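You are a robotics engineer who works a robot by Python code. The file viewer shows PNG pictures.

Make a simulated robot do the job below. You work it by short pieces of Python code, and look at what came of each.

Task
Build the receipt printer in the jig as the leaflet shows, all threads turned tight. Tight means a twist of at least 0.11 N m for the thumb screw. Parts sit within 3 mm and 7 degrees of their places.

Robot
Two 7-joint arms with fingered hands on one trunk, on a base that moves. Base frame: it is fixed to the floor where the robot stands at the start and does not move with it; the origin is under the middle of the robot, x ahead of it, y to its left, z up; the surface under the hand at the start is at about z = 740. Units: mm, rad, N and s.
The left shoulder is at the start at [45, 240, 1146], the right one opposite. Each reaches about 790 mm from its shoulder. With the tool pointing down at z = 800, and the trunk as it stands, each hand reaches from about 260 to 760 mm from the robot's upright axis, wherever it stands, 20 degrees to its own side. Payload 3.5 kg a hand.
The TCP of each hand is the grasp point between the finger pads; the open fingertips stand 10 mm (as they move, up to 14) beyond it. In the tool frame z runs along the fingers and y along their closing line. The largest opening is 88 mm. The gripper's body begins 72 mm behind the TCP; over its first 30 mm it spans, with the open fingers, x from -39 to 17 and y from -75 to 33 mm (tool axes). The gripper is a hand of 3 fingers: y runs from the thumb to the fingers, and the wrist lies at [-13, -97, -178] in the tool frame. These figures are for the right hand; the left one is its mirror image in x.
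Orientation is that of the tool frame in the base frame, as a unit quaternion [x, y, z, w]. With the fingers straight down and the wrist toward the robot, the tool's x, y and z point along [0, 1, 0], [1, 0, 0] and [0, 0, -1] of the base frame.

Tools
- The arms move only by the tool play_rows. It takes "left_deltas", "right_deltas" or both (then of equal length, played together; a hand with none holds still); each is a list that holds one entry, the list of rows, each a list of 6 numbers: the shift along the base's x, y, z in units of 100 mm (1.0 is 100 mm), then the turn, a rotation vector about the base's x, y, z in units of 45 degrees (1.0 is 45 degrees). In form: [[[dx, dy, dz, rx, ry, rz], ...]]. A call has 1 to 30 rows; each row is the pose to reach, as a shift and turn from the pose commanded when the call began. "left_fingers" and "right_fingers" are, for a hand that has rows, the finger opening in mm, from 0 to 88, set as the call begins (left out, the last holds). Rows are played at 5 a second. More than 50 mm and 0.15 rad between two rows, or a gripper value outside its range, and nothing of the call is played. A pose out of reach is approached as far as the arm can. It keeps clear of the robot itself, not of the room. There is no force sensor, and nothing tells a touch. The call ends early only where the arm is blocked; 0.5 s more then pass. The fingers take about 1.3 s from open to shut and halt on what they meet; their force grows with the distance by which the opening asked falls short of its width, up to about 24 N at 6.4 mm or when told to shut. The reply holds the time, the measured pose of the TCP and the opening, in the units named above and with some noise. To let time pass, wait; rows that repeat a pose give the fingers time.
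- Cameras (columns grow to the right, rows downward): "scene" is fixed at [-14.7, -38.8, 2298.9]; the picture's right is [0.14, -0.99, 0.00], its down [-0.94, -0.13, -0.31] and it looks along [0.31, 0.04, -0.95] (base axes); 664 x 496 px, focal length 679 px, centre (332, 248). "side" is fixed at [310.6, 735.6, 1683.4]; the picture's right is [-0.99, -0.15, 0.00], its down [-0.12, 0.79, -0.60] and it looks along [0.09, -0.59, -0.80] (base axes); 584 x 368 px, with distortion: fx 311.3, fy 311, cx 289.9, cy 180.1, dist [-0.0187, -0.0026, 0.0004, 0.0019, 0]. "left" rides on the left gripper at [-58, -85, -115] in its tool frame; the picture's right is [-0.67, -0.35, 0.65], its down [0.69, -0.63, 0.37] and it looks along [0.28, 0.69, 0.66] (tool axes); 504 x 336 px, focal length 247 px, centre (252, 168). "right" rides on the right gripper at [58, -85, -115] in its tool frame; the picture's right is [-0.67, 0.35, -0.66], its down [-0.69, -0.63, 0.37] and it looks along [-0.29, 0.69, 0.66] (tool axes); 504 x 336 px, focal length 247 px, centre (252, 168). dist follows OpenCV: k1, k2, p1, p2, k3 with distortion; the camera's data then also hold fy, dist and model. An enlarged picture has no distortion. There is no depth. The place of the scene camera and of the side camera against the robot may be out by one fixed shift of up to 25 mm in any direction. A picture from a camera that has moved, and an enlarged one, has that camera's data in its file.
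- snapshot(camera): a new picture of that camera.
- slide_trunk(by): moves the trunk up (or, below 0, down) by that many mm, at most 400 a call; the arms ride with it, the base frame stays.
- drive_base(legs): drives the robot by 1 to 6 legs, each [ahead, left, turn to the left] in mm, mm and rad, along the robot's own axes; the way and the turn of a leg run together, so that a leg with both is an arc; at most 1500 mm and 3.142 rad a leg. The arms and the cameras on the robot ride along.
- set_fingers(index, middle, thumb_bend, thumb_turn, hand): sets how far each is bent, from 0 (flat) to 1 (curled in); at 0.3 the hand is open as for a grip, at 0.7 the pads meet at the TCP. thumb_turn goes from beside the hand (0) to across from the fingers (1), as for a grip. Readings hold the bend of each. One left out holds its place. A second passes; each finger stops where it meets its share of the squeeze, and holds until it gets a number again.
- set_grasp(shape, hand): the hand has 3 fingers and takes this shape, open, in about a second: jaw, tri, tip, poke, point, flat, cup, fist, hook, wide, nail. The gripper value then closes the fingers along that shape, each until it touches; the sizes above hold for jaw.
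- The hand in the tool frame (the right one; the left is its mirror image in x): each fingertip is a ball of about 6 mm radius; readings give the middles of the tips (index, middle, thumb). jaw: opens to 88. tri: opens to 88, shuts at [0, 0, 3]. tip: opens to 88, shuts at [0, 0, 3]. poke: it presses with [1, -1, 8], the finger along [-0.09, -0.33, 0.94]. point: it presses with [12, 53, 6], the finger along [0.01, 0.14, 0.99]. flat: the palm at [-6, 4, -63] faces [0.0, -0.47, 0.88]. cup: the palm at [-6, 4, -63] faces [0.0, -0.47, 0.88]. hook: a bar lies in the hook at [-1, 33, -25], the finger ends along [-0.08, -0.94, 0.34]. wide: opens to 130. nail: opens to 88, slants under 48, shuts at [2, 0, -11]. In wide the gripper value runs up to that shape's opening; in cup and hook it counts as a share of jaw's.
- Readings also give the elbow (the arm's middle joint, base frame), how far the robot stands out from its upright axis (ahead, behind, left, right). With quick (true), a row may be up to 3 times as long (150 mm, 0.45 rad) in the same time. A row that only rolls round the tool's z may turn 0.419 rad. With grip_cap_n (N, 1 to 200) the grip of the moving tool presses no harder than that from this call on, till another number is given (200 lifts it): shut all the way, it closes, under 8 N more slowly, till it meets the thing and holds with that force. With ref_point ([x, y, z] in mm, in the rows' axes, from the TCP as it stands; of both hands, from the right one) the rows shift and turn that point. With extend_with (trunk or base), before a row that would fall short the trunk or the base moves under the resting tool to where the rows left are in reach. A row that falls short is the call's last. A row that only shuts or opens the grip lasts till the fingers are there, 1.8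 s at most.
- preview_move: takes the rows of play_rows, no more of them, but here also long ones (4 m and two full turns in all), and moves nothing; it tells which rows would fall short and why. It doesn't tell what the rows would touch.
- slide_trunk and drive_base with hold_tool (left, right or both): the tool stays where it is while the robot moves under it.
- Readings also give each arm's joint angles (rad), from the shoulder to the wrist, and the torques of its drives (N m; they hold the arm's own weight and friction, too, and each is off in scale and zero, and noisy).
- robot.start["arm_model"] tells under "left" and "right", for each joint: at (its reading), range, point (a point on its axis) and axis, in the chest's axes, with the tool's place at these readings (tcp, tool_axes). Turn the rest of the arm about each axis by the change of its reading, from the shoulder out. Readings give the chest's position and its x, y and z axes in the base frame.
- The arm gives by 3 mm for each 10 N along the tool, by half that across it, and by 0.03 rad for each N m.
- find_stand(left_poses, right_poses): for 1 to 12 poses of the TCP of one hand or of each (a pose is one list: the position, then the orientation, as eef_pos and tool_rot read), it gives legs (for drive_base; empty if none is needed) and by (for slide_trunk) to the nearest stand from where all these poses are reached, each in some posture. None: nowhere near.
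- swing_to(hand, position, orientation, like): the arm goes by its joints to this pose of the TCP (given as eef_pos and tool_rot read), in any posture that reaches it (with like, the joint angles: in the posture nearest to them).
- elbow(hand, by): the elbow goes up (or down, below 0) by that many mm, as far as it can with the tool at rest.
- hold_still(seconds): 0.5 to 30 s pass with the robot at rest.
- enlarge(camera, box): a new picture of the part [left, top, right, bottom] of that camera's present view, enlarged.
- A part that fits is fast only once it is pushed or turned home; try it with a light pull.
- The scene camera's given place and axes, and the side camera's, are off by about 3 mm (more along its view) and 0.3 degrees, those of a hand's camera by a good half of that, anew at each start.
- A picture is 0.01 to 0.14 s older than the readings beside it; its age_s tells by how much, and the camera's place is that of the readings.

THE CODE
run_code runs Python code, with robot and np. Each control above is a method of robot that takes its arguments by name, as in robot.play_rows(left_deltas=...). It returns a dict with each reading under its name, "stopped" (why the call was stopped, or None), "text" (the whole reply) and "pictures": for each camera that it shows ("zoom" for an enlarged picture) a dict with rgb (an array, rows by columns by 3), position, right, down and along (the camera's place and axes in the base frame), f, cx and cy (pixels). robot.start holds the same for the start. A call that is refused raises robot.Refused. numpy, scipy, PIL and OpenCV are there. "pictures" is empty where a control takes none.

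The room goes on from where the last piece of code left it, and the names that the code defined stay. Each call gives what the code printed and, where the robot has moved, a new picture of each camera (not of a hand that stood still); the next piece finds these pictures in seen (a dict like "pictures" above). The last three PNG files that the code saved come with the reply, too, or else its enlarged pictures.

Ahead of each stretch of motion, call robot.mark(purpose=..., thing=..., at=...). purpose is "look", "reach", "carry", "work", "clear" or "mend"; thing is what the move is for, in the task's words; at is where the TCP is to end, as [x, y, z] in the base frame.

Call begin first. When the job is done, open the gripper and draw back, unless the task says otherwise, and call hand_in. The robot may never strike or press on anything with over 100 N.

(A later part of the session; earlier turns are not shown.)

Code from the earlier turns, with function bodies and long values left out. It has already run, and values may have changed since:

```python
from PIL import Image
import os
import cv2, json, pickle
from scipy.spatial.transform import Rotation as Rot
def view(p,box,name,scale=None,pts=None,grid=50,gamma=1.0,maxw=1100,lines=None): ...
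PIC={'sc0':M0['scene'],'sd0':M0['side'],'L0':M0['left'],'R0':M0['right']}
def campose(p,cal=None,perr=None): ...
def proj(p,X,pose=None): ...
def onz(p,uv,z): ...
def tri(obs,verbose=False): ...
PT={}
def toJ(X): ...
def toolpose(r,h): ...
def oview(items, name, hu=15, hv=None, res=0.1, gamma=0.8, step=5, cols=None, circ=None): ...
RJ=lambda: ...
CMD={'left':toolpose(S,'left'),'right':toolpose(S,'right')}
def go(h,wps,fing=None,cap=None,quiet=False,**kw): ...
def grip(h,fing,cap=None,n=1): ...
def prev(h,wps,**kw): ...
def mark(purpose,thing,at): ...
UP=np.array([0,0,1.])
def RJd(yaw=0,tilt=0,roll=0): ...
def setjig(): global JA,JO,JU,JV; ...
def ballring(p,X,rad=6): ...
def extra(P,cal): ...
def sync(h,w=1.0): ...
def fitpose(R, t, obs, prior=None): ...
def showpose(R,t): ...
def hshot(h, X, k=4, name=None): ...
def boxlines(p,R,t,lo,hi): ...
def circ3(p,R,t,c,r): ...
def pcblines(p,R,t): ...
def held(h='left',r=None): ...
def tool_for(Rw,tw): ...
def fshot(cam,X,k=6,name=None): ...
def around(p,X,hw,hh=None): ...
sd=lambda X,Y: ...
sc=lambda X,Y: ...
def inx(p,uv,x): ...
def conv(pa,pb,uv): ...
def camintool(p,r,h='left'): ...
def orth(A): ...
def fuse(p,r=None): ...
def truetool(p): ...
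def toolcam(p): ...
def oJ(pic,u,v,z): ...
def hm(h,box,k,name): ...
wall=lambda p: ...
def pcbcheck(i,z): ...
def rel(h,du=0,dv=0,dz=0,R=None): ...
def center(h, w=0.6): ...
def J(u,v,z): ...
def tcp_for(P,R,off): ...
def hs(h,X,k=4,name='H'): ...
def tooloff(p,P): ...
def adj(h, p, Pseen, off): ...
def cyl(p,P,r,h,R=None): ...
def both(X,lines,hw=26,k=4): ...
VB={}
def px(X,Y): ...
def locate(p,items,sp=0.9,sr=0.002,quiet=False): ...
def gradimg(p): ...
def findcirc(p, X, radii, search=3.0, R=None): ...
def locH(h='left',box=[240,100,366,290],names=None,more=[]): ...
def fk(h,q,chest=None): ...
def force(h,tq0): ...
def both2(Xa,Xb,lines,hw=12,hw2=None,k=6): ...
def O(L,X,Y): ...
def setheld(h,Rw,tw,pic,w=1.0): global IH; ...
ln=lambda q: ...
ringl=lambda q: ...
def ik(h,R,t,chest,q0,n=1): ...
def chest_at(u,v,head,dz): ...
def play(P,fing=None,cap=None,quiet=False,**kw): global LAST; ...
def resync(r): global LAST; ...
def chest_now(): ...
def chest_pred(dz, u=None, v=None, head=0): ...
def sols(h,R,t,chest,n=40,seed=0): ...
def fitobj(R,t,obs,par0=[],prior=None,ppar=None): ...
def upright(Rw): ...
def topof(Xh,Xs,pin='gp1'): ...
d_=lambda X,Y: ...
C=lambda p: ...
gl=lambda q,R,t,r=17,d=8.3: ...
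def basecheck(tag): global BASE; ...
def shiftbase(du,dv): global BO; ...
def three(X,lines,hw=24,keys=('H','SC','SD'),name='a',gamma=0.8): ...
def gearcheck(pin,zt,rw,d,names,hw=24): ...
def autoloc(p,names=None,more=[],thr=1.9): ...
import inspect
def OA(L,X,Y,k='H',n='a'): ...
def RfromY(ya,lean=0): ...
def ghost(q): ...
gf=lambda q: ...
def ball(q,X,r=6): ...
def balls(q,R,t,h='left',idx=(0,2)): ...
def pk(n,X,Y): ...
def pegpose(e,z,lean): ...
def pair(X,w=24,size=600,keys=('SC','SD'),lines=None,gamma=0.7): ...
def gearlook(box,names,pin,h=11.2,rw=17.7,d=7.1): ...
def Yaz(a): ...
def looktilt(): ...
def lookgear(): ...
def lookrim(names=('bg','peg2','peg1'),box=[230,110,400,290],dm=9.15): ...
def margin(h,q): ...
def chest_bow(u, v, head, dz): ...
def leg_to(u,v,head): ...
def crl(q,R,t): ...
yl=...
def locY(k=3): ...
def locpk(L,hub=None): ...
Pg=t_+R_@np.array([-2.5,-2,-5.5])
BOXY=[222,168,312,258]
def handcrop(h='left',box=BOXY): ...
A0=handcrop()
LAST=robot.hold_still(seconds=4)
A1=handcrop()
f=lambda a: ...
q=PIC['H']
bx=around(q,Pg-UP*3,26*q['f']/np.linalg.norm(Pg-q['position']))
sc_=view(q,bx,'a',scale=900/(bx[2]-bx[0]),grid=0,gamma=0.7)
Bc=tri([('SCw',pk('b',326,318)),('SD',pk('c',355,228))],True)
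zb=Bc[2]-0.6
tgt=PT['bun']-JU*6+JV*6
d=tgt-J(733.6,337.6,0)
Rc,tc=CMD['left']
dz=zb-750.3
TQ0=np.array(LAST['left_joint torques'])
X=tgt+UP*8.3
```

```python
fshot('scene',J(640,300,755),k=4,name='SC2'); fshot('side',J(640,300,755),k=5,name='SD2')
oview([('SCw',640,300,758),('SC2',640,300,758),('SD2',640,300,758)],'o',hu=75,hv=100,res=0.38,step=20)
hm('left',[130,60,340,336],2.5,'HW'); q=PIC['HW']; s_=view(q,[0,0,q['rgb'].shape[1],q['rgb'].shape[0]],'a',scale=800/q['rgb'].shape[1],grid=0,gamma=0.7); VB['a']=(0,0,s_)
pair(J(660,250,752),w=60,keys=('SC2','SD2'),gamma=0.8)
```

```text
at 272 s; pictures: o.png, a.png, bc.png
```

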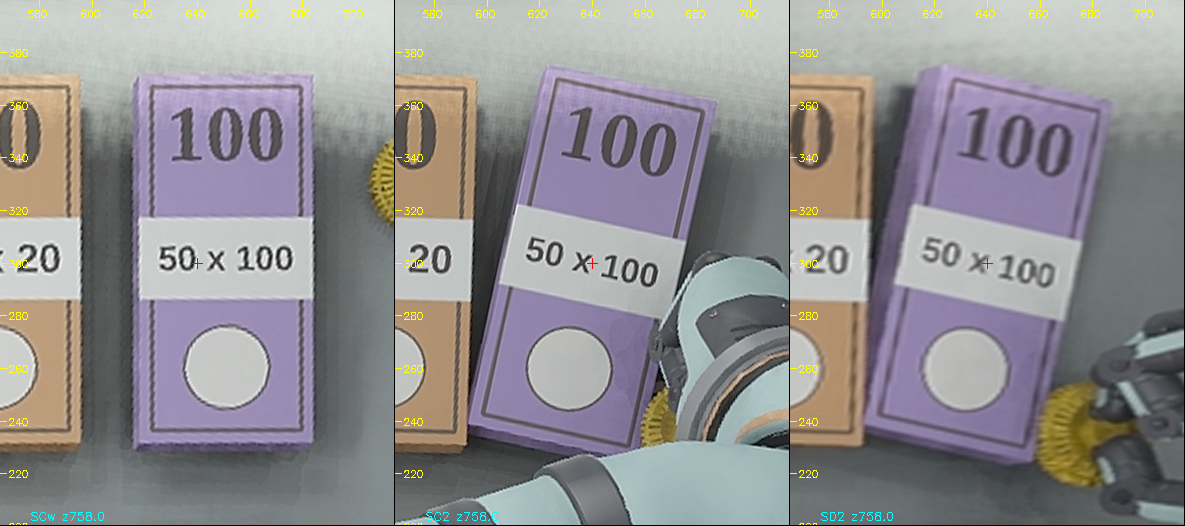

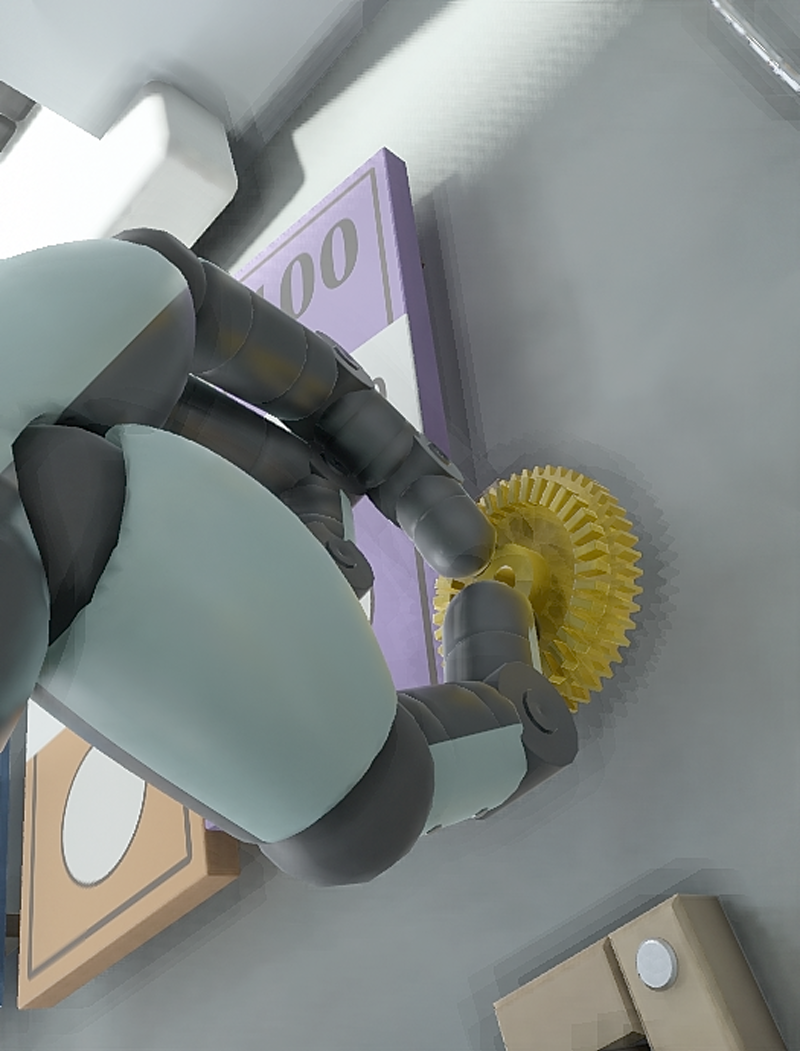

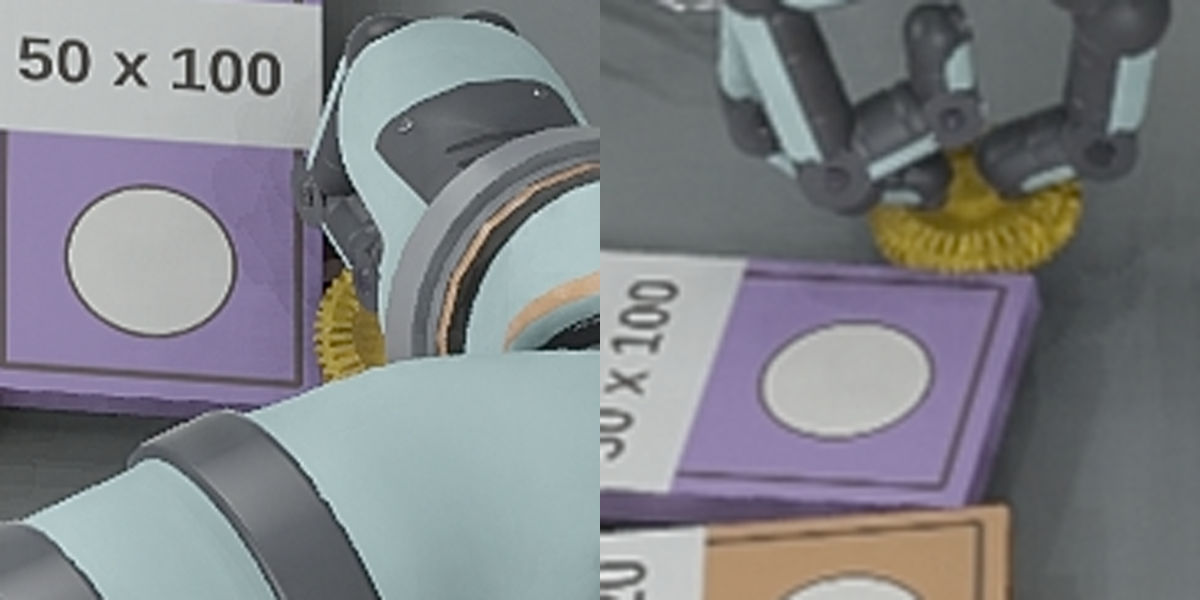

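```python
Rc,tc=CMD['left']; d=JU*-24.8+JV*-3.2
mark('mend','yellow gear',tc+d)
TQ0=np.array(LAST['left_joint torques'])
go('left',[(tc+JU*2+UP*13,Rc),(tc+d+UP*13,Rc),(tc+d+UP*1.5,Rc)],vmax=12,blend=4,slow=5,vslow=4,acc=0.7)
print(LAST['left_fingertips'],force('left',TQ0))
X=J(653.9,232.6,766.3)
hs('left',X-UP*4,3.5); fshot('scene',X,name='SC'); fshot('side',X,name='SD')
def bunl(q,c=(658.5,225.5),a=-12):
    e1=Yaz(a); e2=Yaz(a+90); C=J(c[0],c[1],758); return [(proj(q,np.array([C-e1*66,C,C+e2*80])),(0,255,0))]
pair(X-UP*4,w=36,lines=lambda q:yl(q,RJ(),X)+bunl(q))
q=PIC['H']; bx=around(q,X-UP*3,32*q['f']/np.linalg.norm(X-q['position'])); sc_=view(q,bx,'a',scale=700/(bx[2]-bx[0]),grid=0,gamma=0.7); VB['a']=(bx[0],bx[1],sc_)
```

```text
left t=274.1 J [646.61 235.3  762.2 ] off [ 1.45  0.33 -0.53] rot off [-0.11 -0.23 -0.26] open 2.4 
[[-3.2, 4.8, -9.7], [7.1, -2.1, -48.5], [-2.0, -11.1, -10.8]] [ 0.19 -0.2   0.92]
at 274 s; pictures: scene, left, side, bc.png, a.png
```

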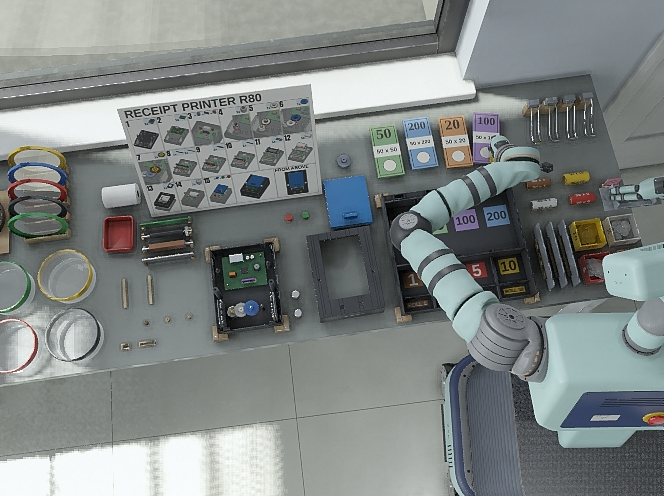

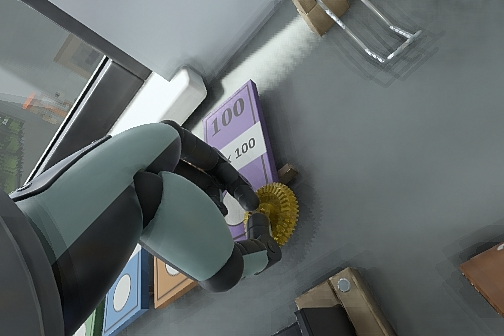

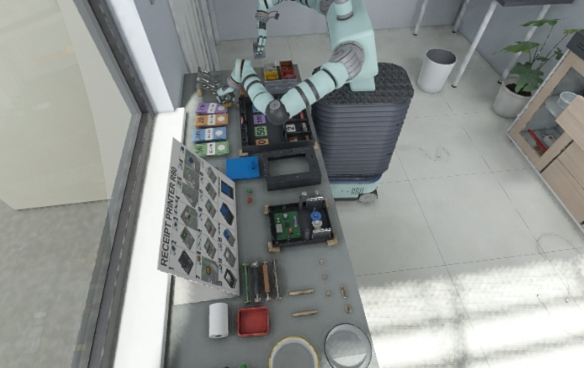

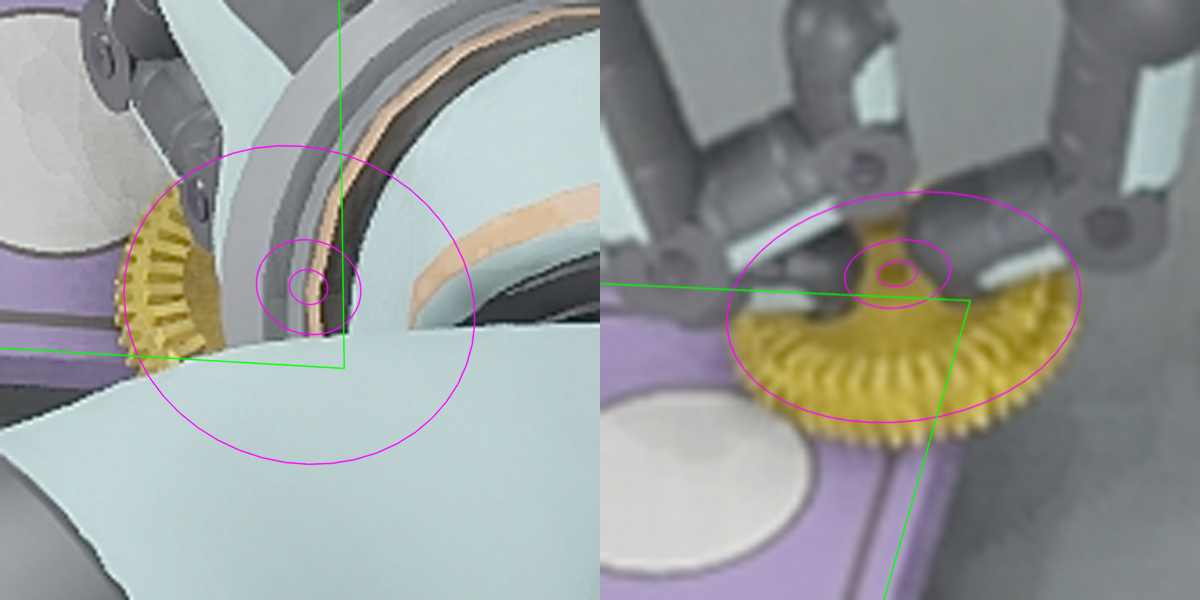

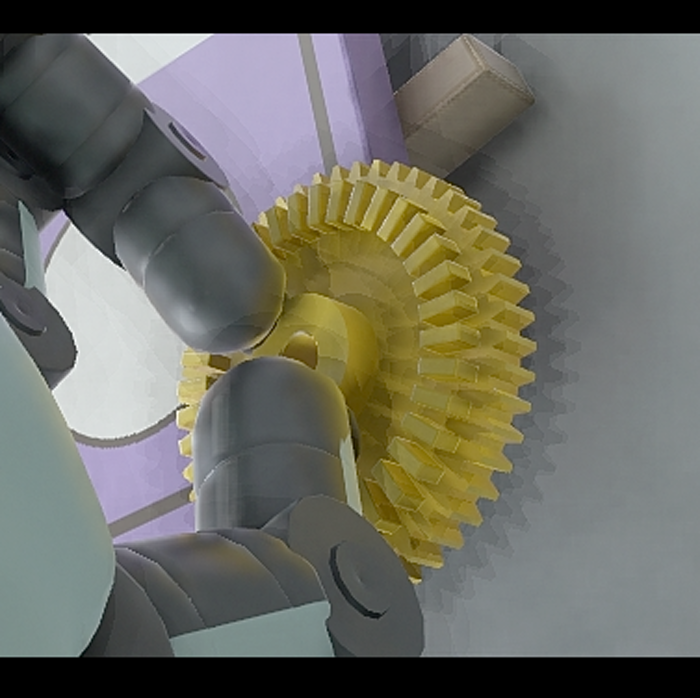

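```python
play({'left':[rel('left',dz=-0.8)]})
grip('left',20,5)
hs('left',X-UP*4,3.5); fshot('scene',X,name='SC'); fshot('side',X,name='SD')
pair(X-UP*4,w=36,lines=lambda q:yl(q,RJ(),X)+bunl(q))
q=PIC['H']; bx=around(q,X-UP*3,32*q['f']/np.linalg.norm(X-q['position'])); sc_=view(q,bx,'a',scale=700/(bx[2]-bx[0]),grid=0,gamma=0.7); VB['a']=(bx[0],bx[1],sc_)
```

```text
left t=274.8 J [646.6  235.61 761.4 ] off [ 1.44  0.65 -0.53] rot off [-0.11 -0.23 -0.26] open 2.4 
left t=275.9 J [646.6  235.61 761.3 ] off [ 1.44  0.65 -0.63] rot off [-0.11 -0.23 -0.26] open 19.3
at 276 s; pictures: scene, left, side, bc.png, a.png
```

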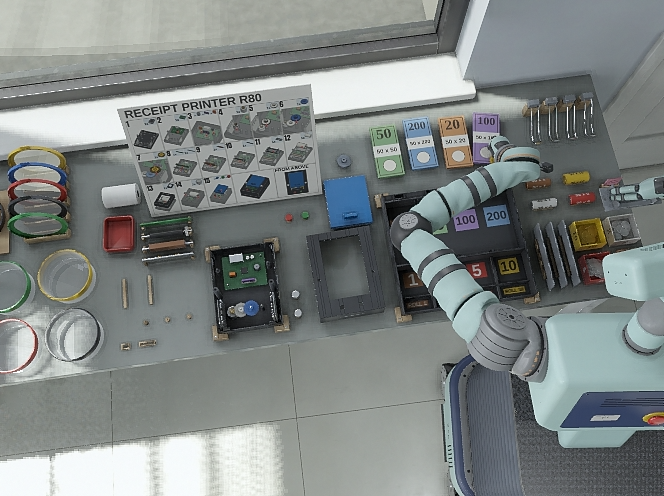

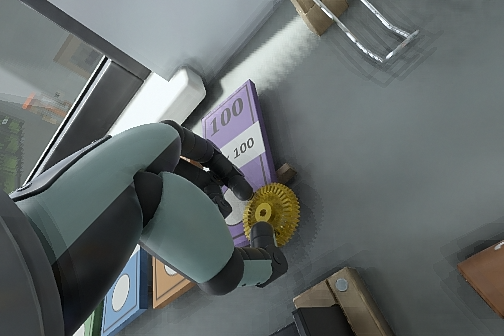

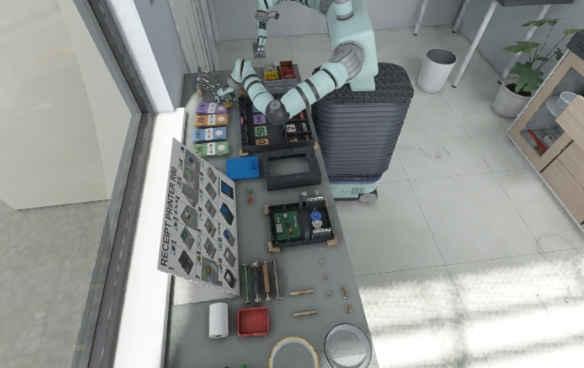

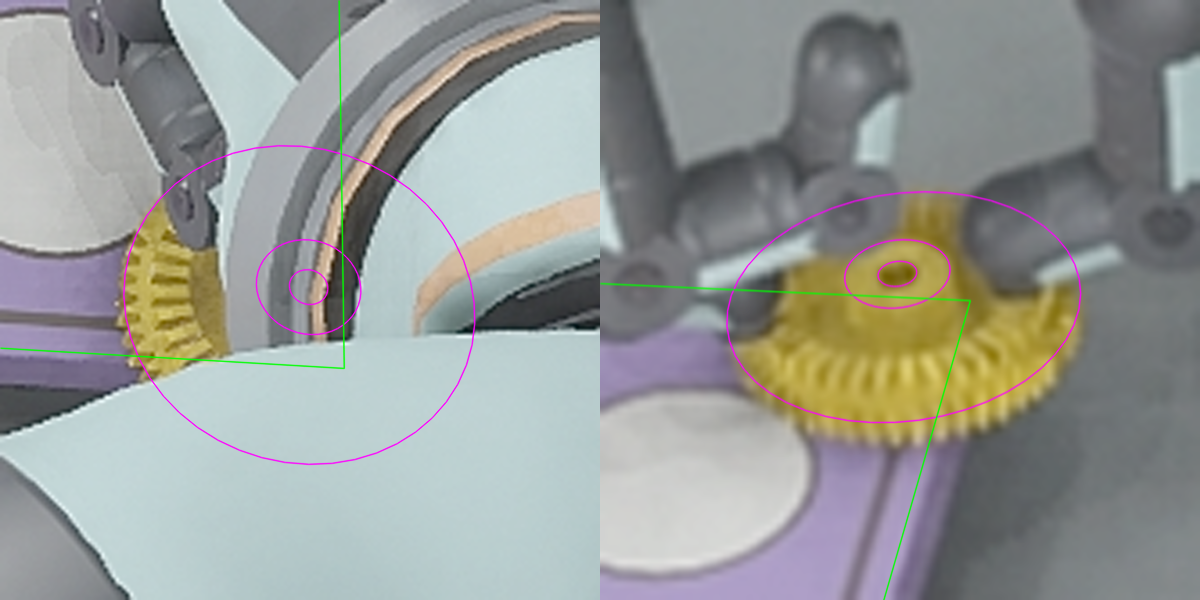

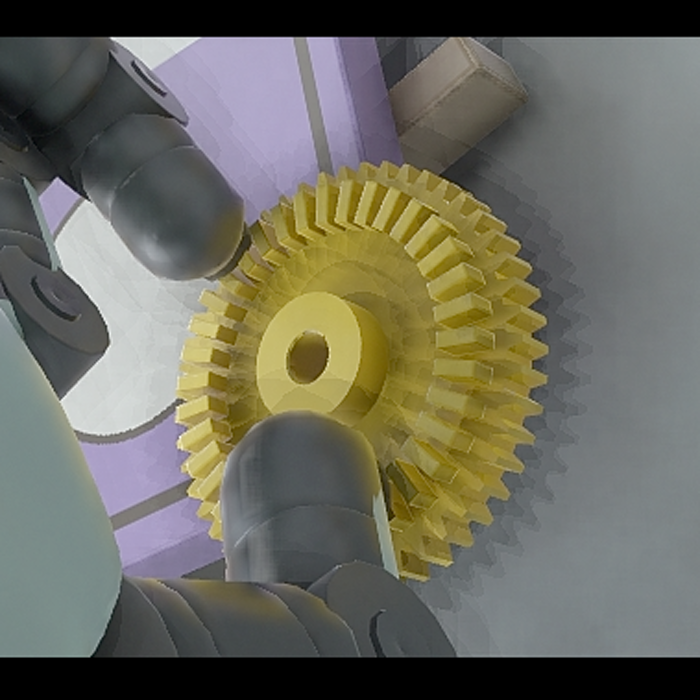

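```python
PT['yg']=J(653.9,232.4,766.3); P=PT['yg']
Ry=RJd(-57)
OFFL=JU*3.6+JV*1.2+UP*-0.3   # true minus commanded, so far at this stand
G=P.copy(); G[2]=763.9; Gc=G-Ry@np.array([0,-0.6,0])-OFFL
mark('reach','yellow gear',Gc)
w=[rel('left',dz=12),(Gc+UP*22,Ry)]
r=prev('left',w,blend=4)
if 'every row' in r['text']:
    go('left',w,blend=4)
    LAST=robot.set_grasp(shape='tip',hand='left')
    grip('left',49,20)
    go('left',[(Gc+UP*3,Ry)],cap=3,vmax=10)
    print(LAST['left_fingertips'],LAST['right_opening'])
    hs('left',P-UP*4,3.5); fshot('scene',P,name='SC'); fshot('side',P,name='SD')
    hm('left',[200,20,504,336],2.6,'HW'); q=PIC['HW']; s_=view(q,[0,0,q['rgb'].shape[1],q['rgb'].shape[0]],'a',scale=1000/q['rgb'].shape[1],grid=0,gamma=0.7); VB['a']=(0,0,s_)
    R_,t_=toolpose(LAST,'left')
    pair(P-UP*4,w=45,lines=lambda q:yl(q,RJ(),P)+balls(q,R_,t_+JU*2.8+JV*0.5))
```

```text
11 rows: every row is in reach
left fingertips at the last pose, as now bent (base frame): [[791.0, -352.0, 794.0], [782.0, -333.0, 825.0], [766.0, -330.0, 795.0]]
left t=278.4 J [651.53 230.8  784.5 ] off [ 0.73 -0.72 -1.7 ] rot off [-0.26  0.19  0.04] open 19.3 
left t=280.7 J [651.41 230.74 784.4 ] off [ 0.6  -0.79 -1.8 ] rot off [-0.13  0.1   0.04] open 46.5 
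left t=282.1 J [651.64 232.23 765.6 ] off [ 0.84  0.7  -1.6 ] rot off [-0.24  0.08  0.04] open 47.7 
[[0.3, 30.4, 3.8], [6.8, -2.7, -39.8], [-0.2, -30.0, 1.7]] 86.2
at 282 s; pictures: scene, left, side, a.png, bc.png
```

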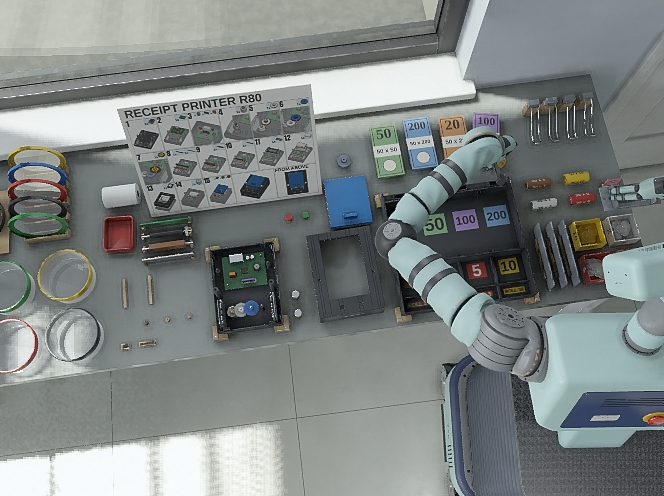

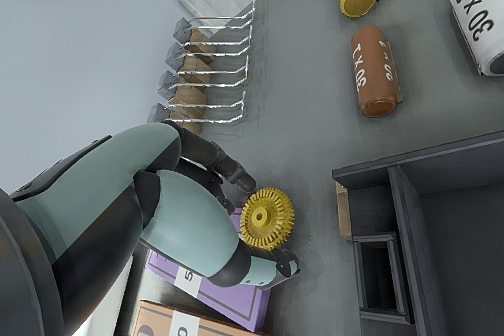

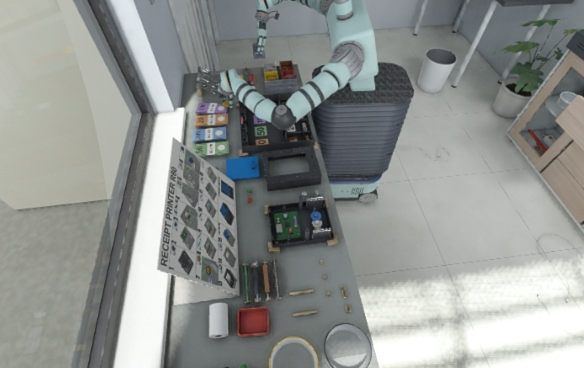

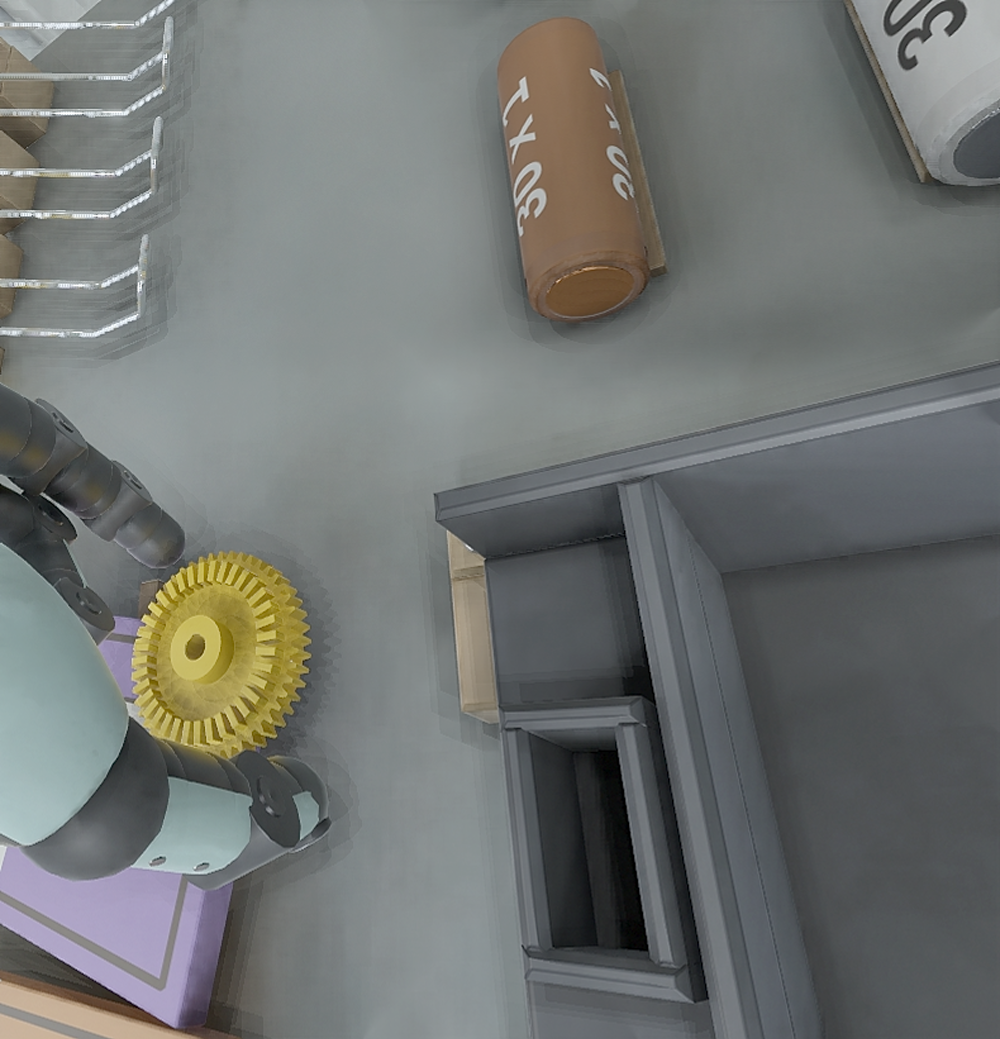

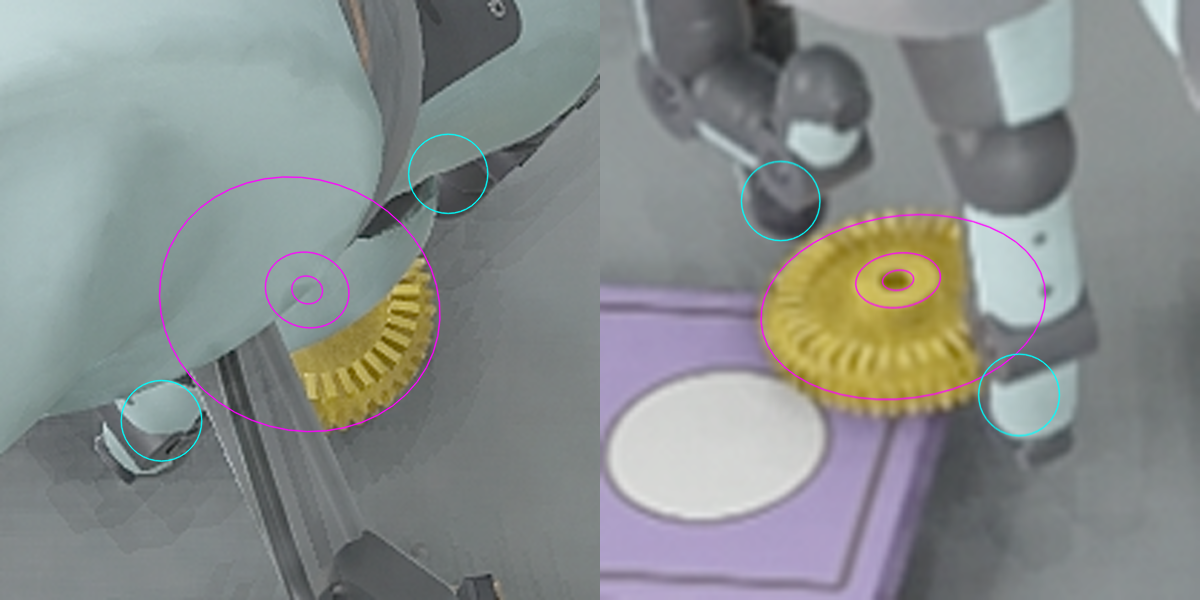

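```python
def hubloc():
    p=PIC['H']; p.pop('perr',None)
    uv,s=findcirc(p,P,[2.2,6],search=6); print('match',round(s,1))
    Rc_,tc_=campose(p); Rt,tt=truetool(p)
    ray=Rc_@np.array([(uv[0]-p['cx'])/p['f'],(uv[1]-p['cy'])/p['f'],1]); ray/=np.linalg.norm(ray)
    return uv,Rt.T@(tc_-tt),Rt.T@ray,Rt,tt
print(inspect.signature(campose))
uv,c0,ray,Rt,tt=hubloc()
def at_depth(z): return c0+ray*(z-c0[2])/ray[2]
z0=tt[2]-P[2]
for dz in(-1.5,0,1.5): print(dz,'hub top in tool',at_depth(z0+dz),'-> true tcp',toJ(P-Rt@at_depth(z0+dz)))
ims=[]
for dz in(-1.5,0,1.5):
    t_=P-Rt@at_depth(z0+dz); q=PIC['SD']; X=t_+Rt@np.array(LAST['left_fingertips'][0]); bx=around(q,X,12*q['f']/np.linalg.norm(X-q['position']))
    view(q,bx,'t',scale=330/(bx[2]-bx[0]),grid=0,gamma=0.6,lines=balls(q,Rt,t_)); a=cv2.resize(np.array(Image.open('t.png')),(330,330))
    q=PIC['H']; bx=around(q,tt+Rt@at_depth(z0+dz)+Rt[:,2]*5,25*q['f']/150); Pq=tt+Rt@at_depth(z0+dz)
    view(q,bx,'t',scale=330/(bx[2]-bx[0]),grid=0,gamma=0.7,lines=yl(q,RJ(),Pq)); ims.append(np.vstack([a,cv2.resize(np.array(Image.open('t.png')),(330,330))]))
os.remove('t.png'); Image.fromarray(np.hstack(ims)).save('b.png')
```

```text
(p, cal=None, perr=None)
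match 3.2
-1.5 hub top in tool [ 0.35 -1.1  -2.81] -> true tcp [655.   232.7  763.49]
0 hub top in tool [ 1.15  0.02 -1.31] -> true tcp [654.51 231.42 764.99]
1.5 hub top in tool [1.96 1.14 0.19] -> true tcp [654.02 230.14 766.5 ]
at 282 s; pictures: b.png
```

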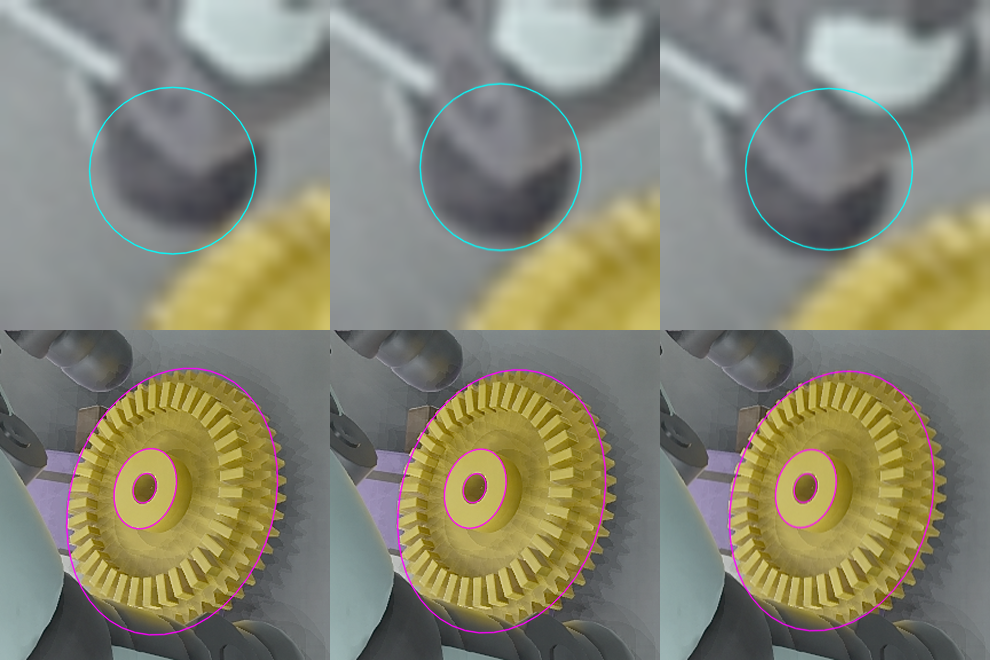

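```python
play({'left':[(CMD['left'][1]+Rt@np.array([1.0,0.3,1.4]),Ry)]*2})
def rimcheck():
    global uv,c0,ray,Rt,tt,z0
    hs('left',P-UP*4,3.5); fshot('side',P,name='SD')
    uv,c0,ray,Rt,tt=hubloc(); z0=tt[2]-P[2]; ims=[]
    for dz in(-1.5,0,1.5):
        print(dz,'wheel mid in tool',at_depth(z0+dz)+[0,0,6.5])
        t_=P-Rt@at_depth(z0+dz); q=PIC['SD']; X=t_+Rt@np.array(LAST['left_fingertips'][0]); bx=around(q,X,12*q['f']/np.linalg.norm(X-q['position']))
        view(q,bx,'t',scale=330/(bx[2]-bx[0]),grid=0,gamma=0.6,lines=[ball(q,X,5.6)]); ims.append(cv2.resize(np.array(Image.open('t.png')),(330,330)))
    os.remove('t.png'); Image.fromarray(np.hstack(ims)).save('b.png'); print(LAST['left_fingertips'])
rimcheck()
```

```text
left t=282.6 J [651.85 233.63 762.9 ] off [ 1.35  1.11 -2.9 ] rot off [-0.24  0.08  0.04] open 47.7 
match 3.1
-1.5 wheel mid in tool [-1.17 -1.86  1.78]
0 wheel mid in tool [-0.37 -0.74  3.28]
1.5 wheel mid in tool [0.43 0.39 4.78]
[[0.3, 30.4, 3.8], [6.8, -2.7, -39.8], [-0.2, -30.0, 1.7]]
at 283 s; pictures: scene, side, b.png
```

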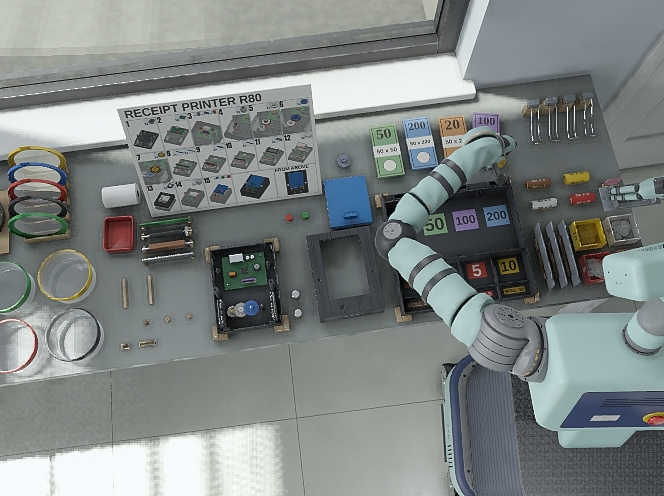

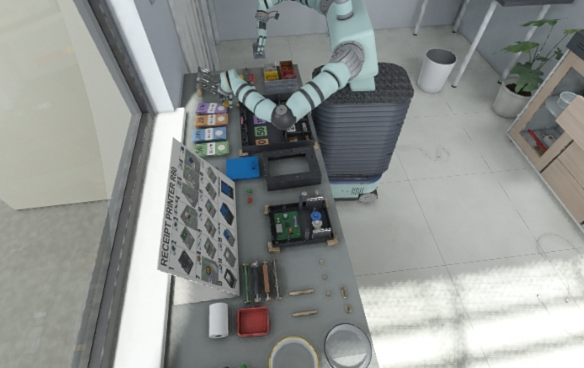

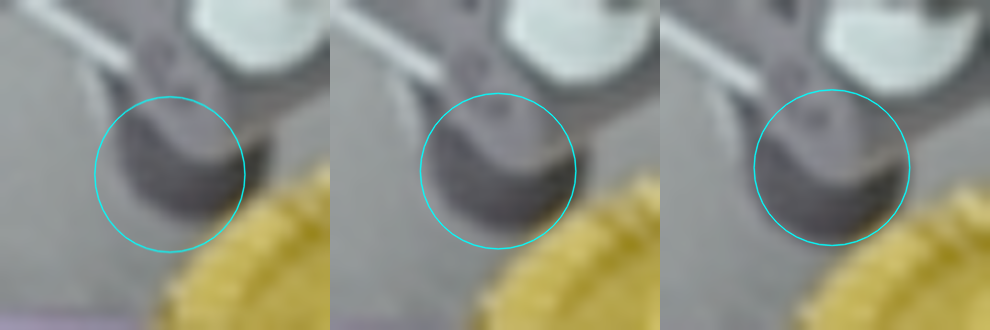

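```python
grip('left',0,3); ft=np.array(LAST['left_fingertips']); print(ft)
if LAST['left_opening']>36: grip('left',0,3,n=3); print(LAST['left_fingertips'])
hs('left',P-UP*4,4); fshot('side',P,name='SD'); fshot('scene',P,name='SC')
q=PIC['H']; bx=around(q,P-UP*4,30*q['f']/np.linalg.norm(P-q['position'])); sc_=view(q,bx,'a',scale=800/(bx[2]-bx[0]),grid=0,gamma=0.7); VB['a']=(bx[0],bx[1],sc_)
pair(P-UP*4,w=36,lines=lambda q:yl(q,RJ(),P)); print(LAST['right_opening'],LAST['right_fingertips'])
```

```text
left t=283.9 J [651.79 233.75 762.8 ] off [ 1.28  1.23 -3.  ] rot off [-0.13  0.1   0.04] open 31.2 
[[  0.1  21.4   2.6]
 [  7.   -2.5 -42.2]
 [ -0.2 -22.8   2.9]]
86.1 [[4.4, 53.5, -0.1], [-11.1, 50.8, 3.2], [-0.3, -48.2, 2.7]]
at 284 s; pictures: scene, left, side, a.png, bc.png
```

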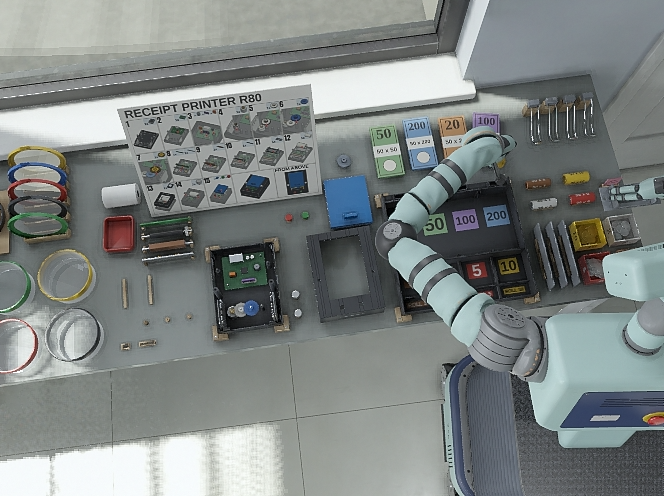

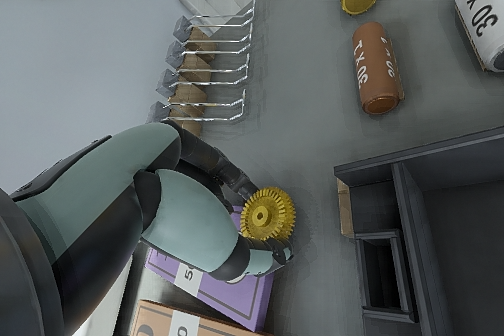

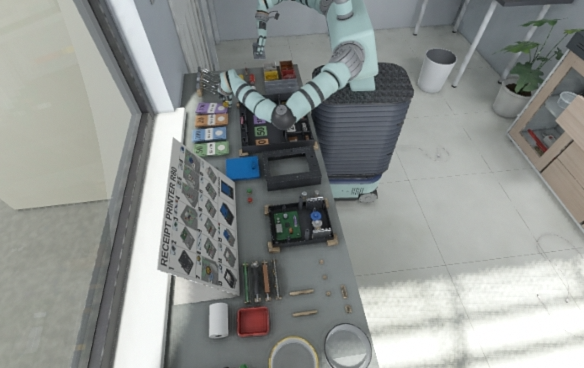

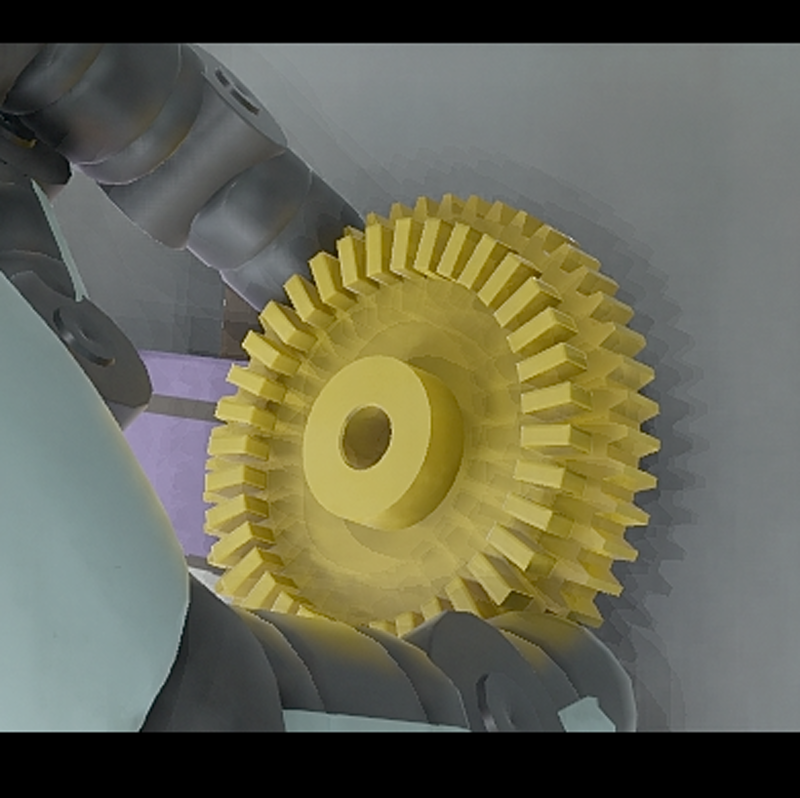

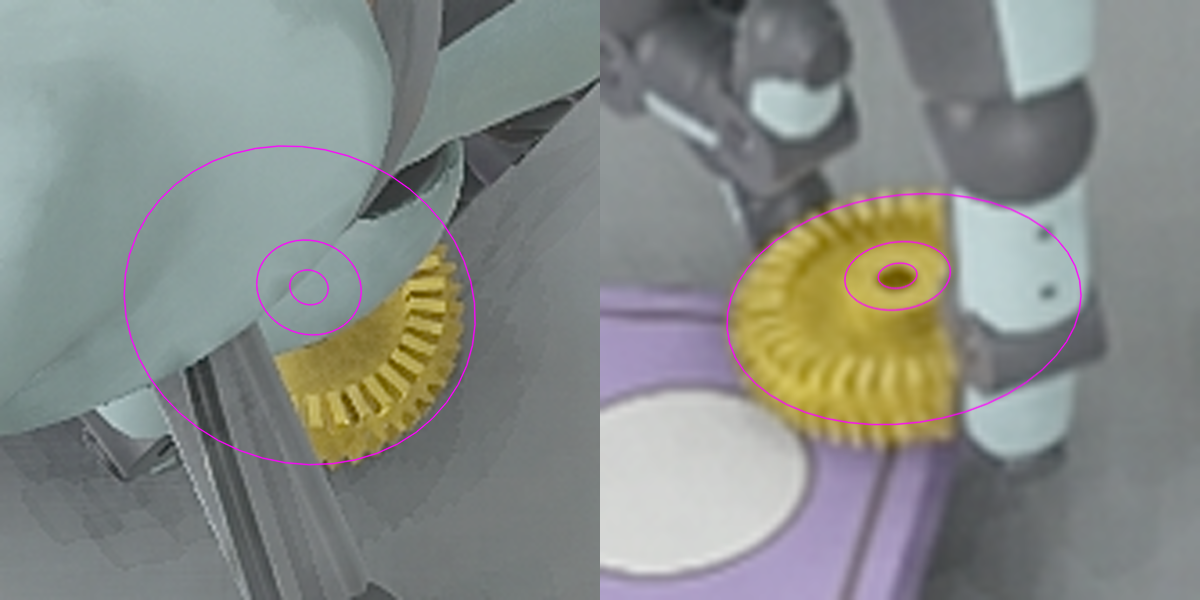

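```python
mark('carry','yellow gear',PT['gp3']+UP*3)
A0=handcrop()
go('left',[rel('left',dz=13)],vmax=6,acc=1); A1=handcrop()
LAST=robot.hold_still(seconds=3); A2=handcrop(); print(LAST['left_fingertips'],LAST['left_opening'])
def hubpx(A):
    g=cv2.GaussianBlur(A[...,0].astype(float)+A[...,1],(0,0),1); return g
def shift(A,B,box):
    l,t,r,b=box; T=A[t:b,l:r]; m=cv2.matchTemplate(B[t-20:b+20,l-20:r+20],T,cv2.TM_CCOEFF_NORMED); y,x=np.unravel_index(m.argmax(),m.shape)
    sx=(m[y,x-1]-m[y,x+1])/(2*(m[y,x-1]-2*m[y,x]+m[y,x+1])); sy=(m[y-1,x]-m[y+1,x])/(2*(m[y-1,x]-2*m[y,x]+m[y+1,x])); return np.array([x-20+sx,y-20+sy]).round(2),round(float(m.max()),2)
Image.fromarray(np.hstack([A0,A1,A2])).save('a.png'); print(A0.shape)
for bx in((195,150,265,215),(290,130,340,220)): print(shift(A0,A1,bx),shift(A1,A2,bx))
```

```text
left t=284.8 J [650.53 232.35 777.3 ] off [ 0.03 -0.17 -1.5 ] rot off [-0.24  0.08  0.04] open 31.0 
[[0.1, 21.4, 2.6], [7.3, -2.7, -44.9], [-1.0, -21.9, 1.7]] 31.4
(336, 504, 3)
(array([ 0.32, -1.86]), 0.97) (array([ 0.28, -1.59]), 0.97)
(array([ 0.08, -0.91]), 0.93) (array([ 0.06, -3.9 ]), 0.92)
at 288 s; pictures: scene, left, side, a.png
```

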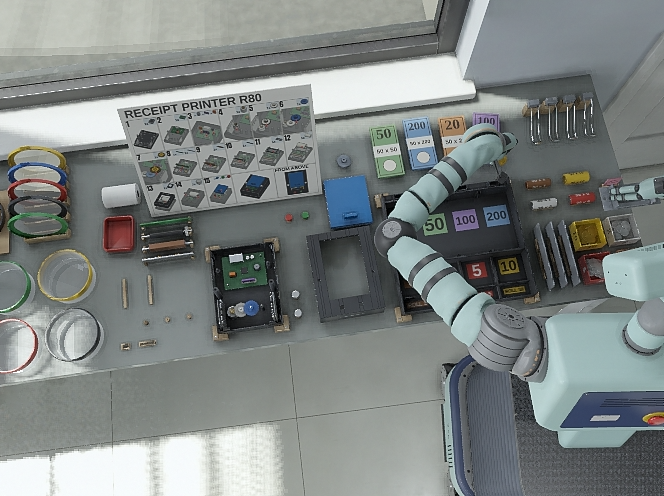

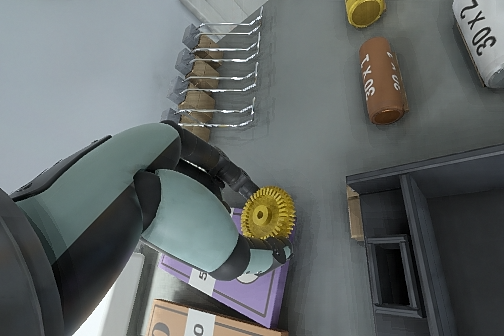

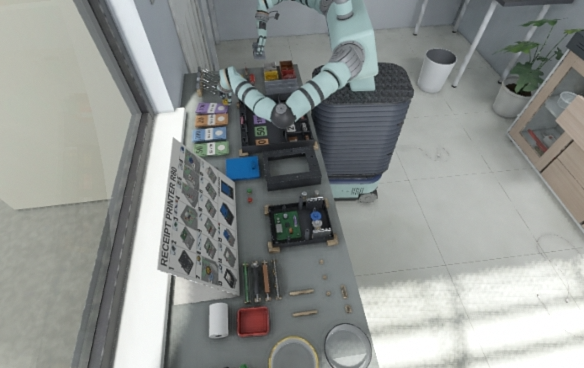

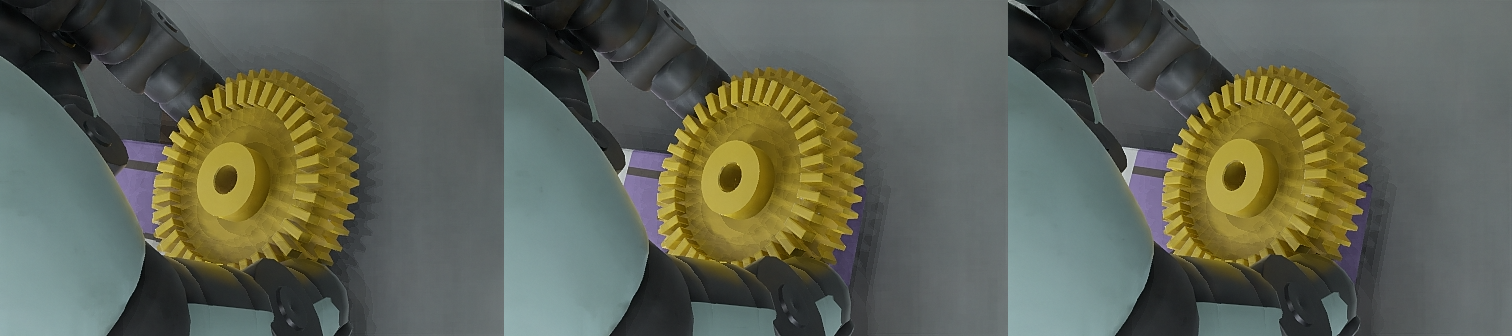

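```python
r=robot.slide_trunk(by=190); resync(r)
A3=handcrop(); print([shift(A2,A3,bx) for bx in((195,150,265,215),(290,130,340,220))])
x,y,th=LAST['robot x, y, heading']; Q=Rot.from_euler('z',th).as_matrix()
TL2=np.array([x,y,0])+Q@np.array([440,130,885]); Rl2=Q@RJd(-14)
w=[(TL2,Rl2)]
r=prev('left',w)
if 'every row' in r['text']:
    go('left',w); print(LAST['left_fingertips'],LAST['left_joint angles'])
    A4=handcrop(); print([shift(A2,A4,bx) for bx in((195,150,265,215),(290,130,340,220))]); Image.fromarray(np.hstack([A2,A3,A4])).save('a.png')
```

```text
['clock: 290.7', 'trunk travel left (down, up): [-303.0, 152.0]', 'robot x, y, heading: [197.6, -573.9, 0.158]', 'stands out: [653.0, 253.0, 431.0, 525.0]', 'chest position: [188.5, -572.4, 1227.8]', 'chest axes: [[0.985, 0.1591, -0.0665], [-0.1594, 0.9872, 0.0003], [0.0657, 0.0103, 0.9978]]'] None
[650.93 234.74 965.4 ] [ 900.3    61.76 1066.  ]
[(array([-0.25, -0.26]), 0.97), (array([-0.15, -0.86]), 0.88)]
10 rows: every row is in reach
left fingertips at the last pose, as now bent (base frame): [[631.0, -373.0, 884.0], [606.0, -371.0, 932.0], [589.0, -383.0, 885.0]]
left t=293.1 J [638.97  59.55 888.8 ] off [ 0.34 -1.    3.8 ] rot off [ 0.06 -0.09  0.2 ] open 31.4 
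[[0.1, 21.4, 2.6], [7.3, -2.7, -44.9], [-1.0, -21.9, 1.7]] [0.681, 0.714, -0.949, 2.047, 0.873, -1.819, 1.826]
[(array([0.21, 0.22]), 0.95), (array([ 0.26, -0.91]), 0.85)]
at 293 s; pictures: scene, right, left, side, a.png
```

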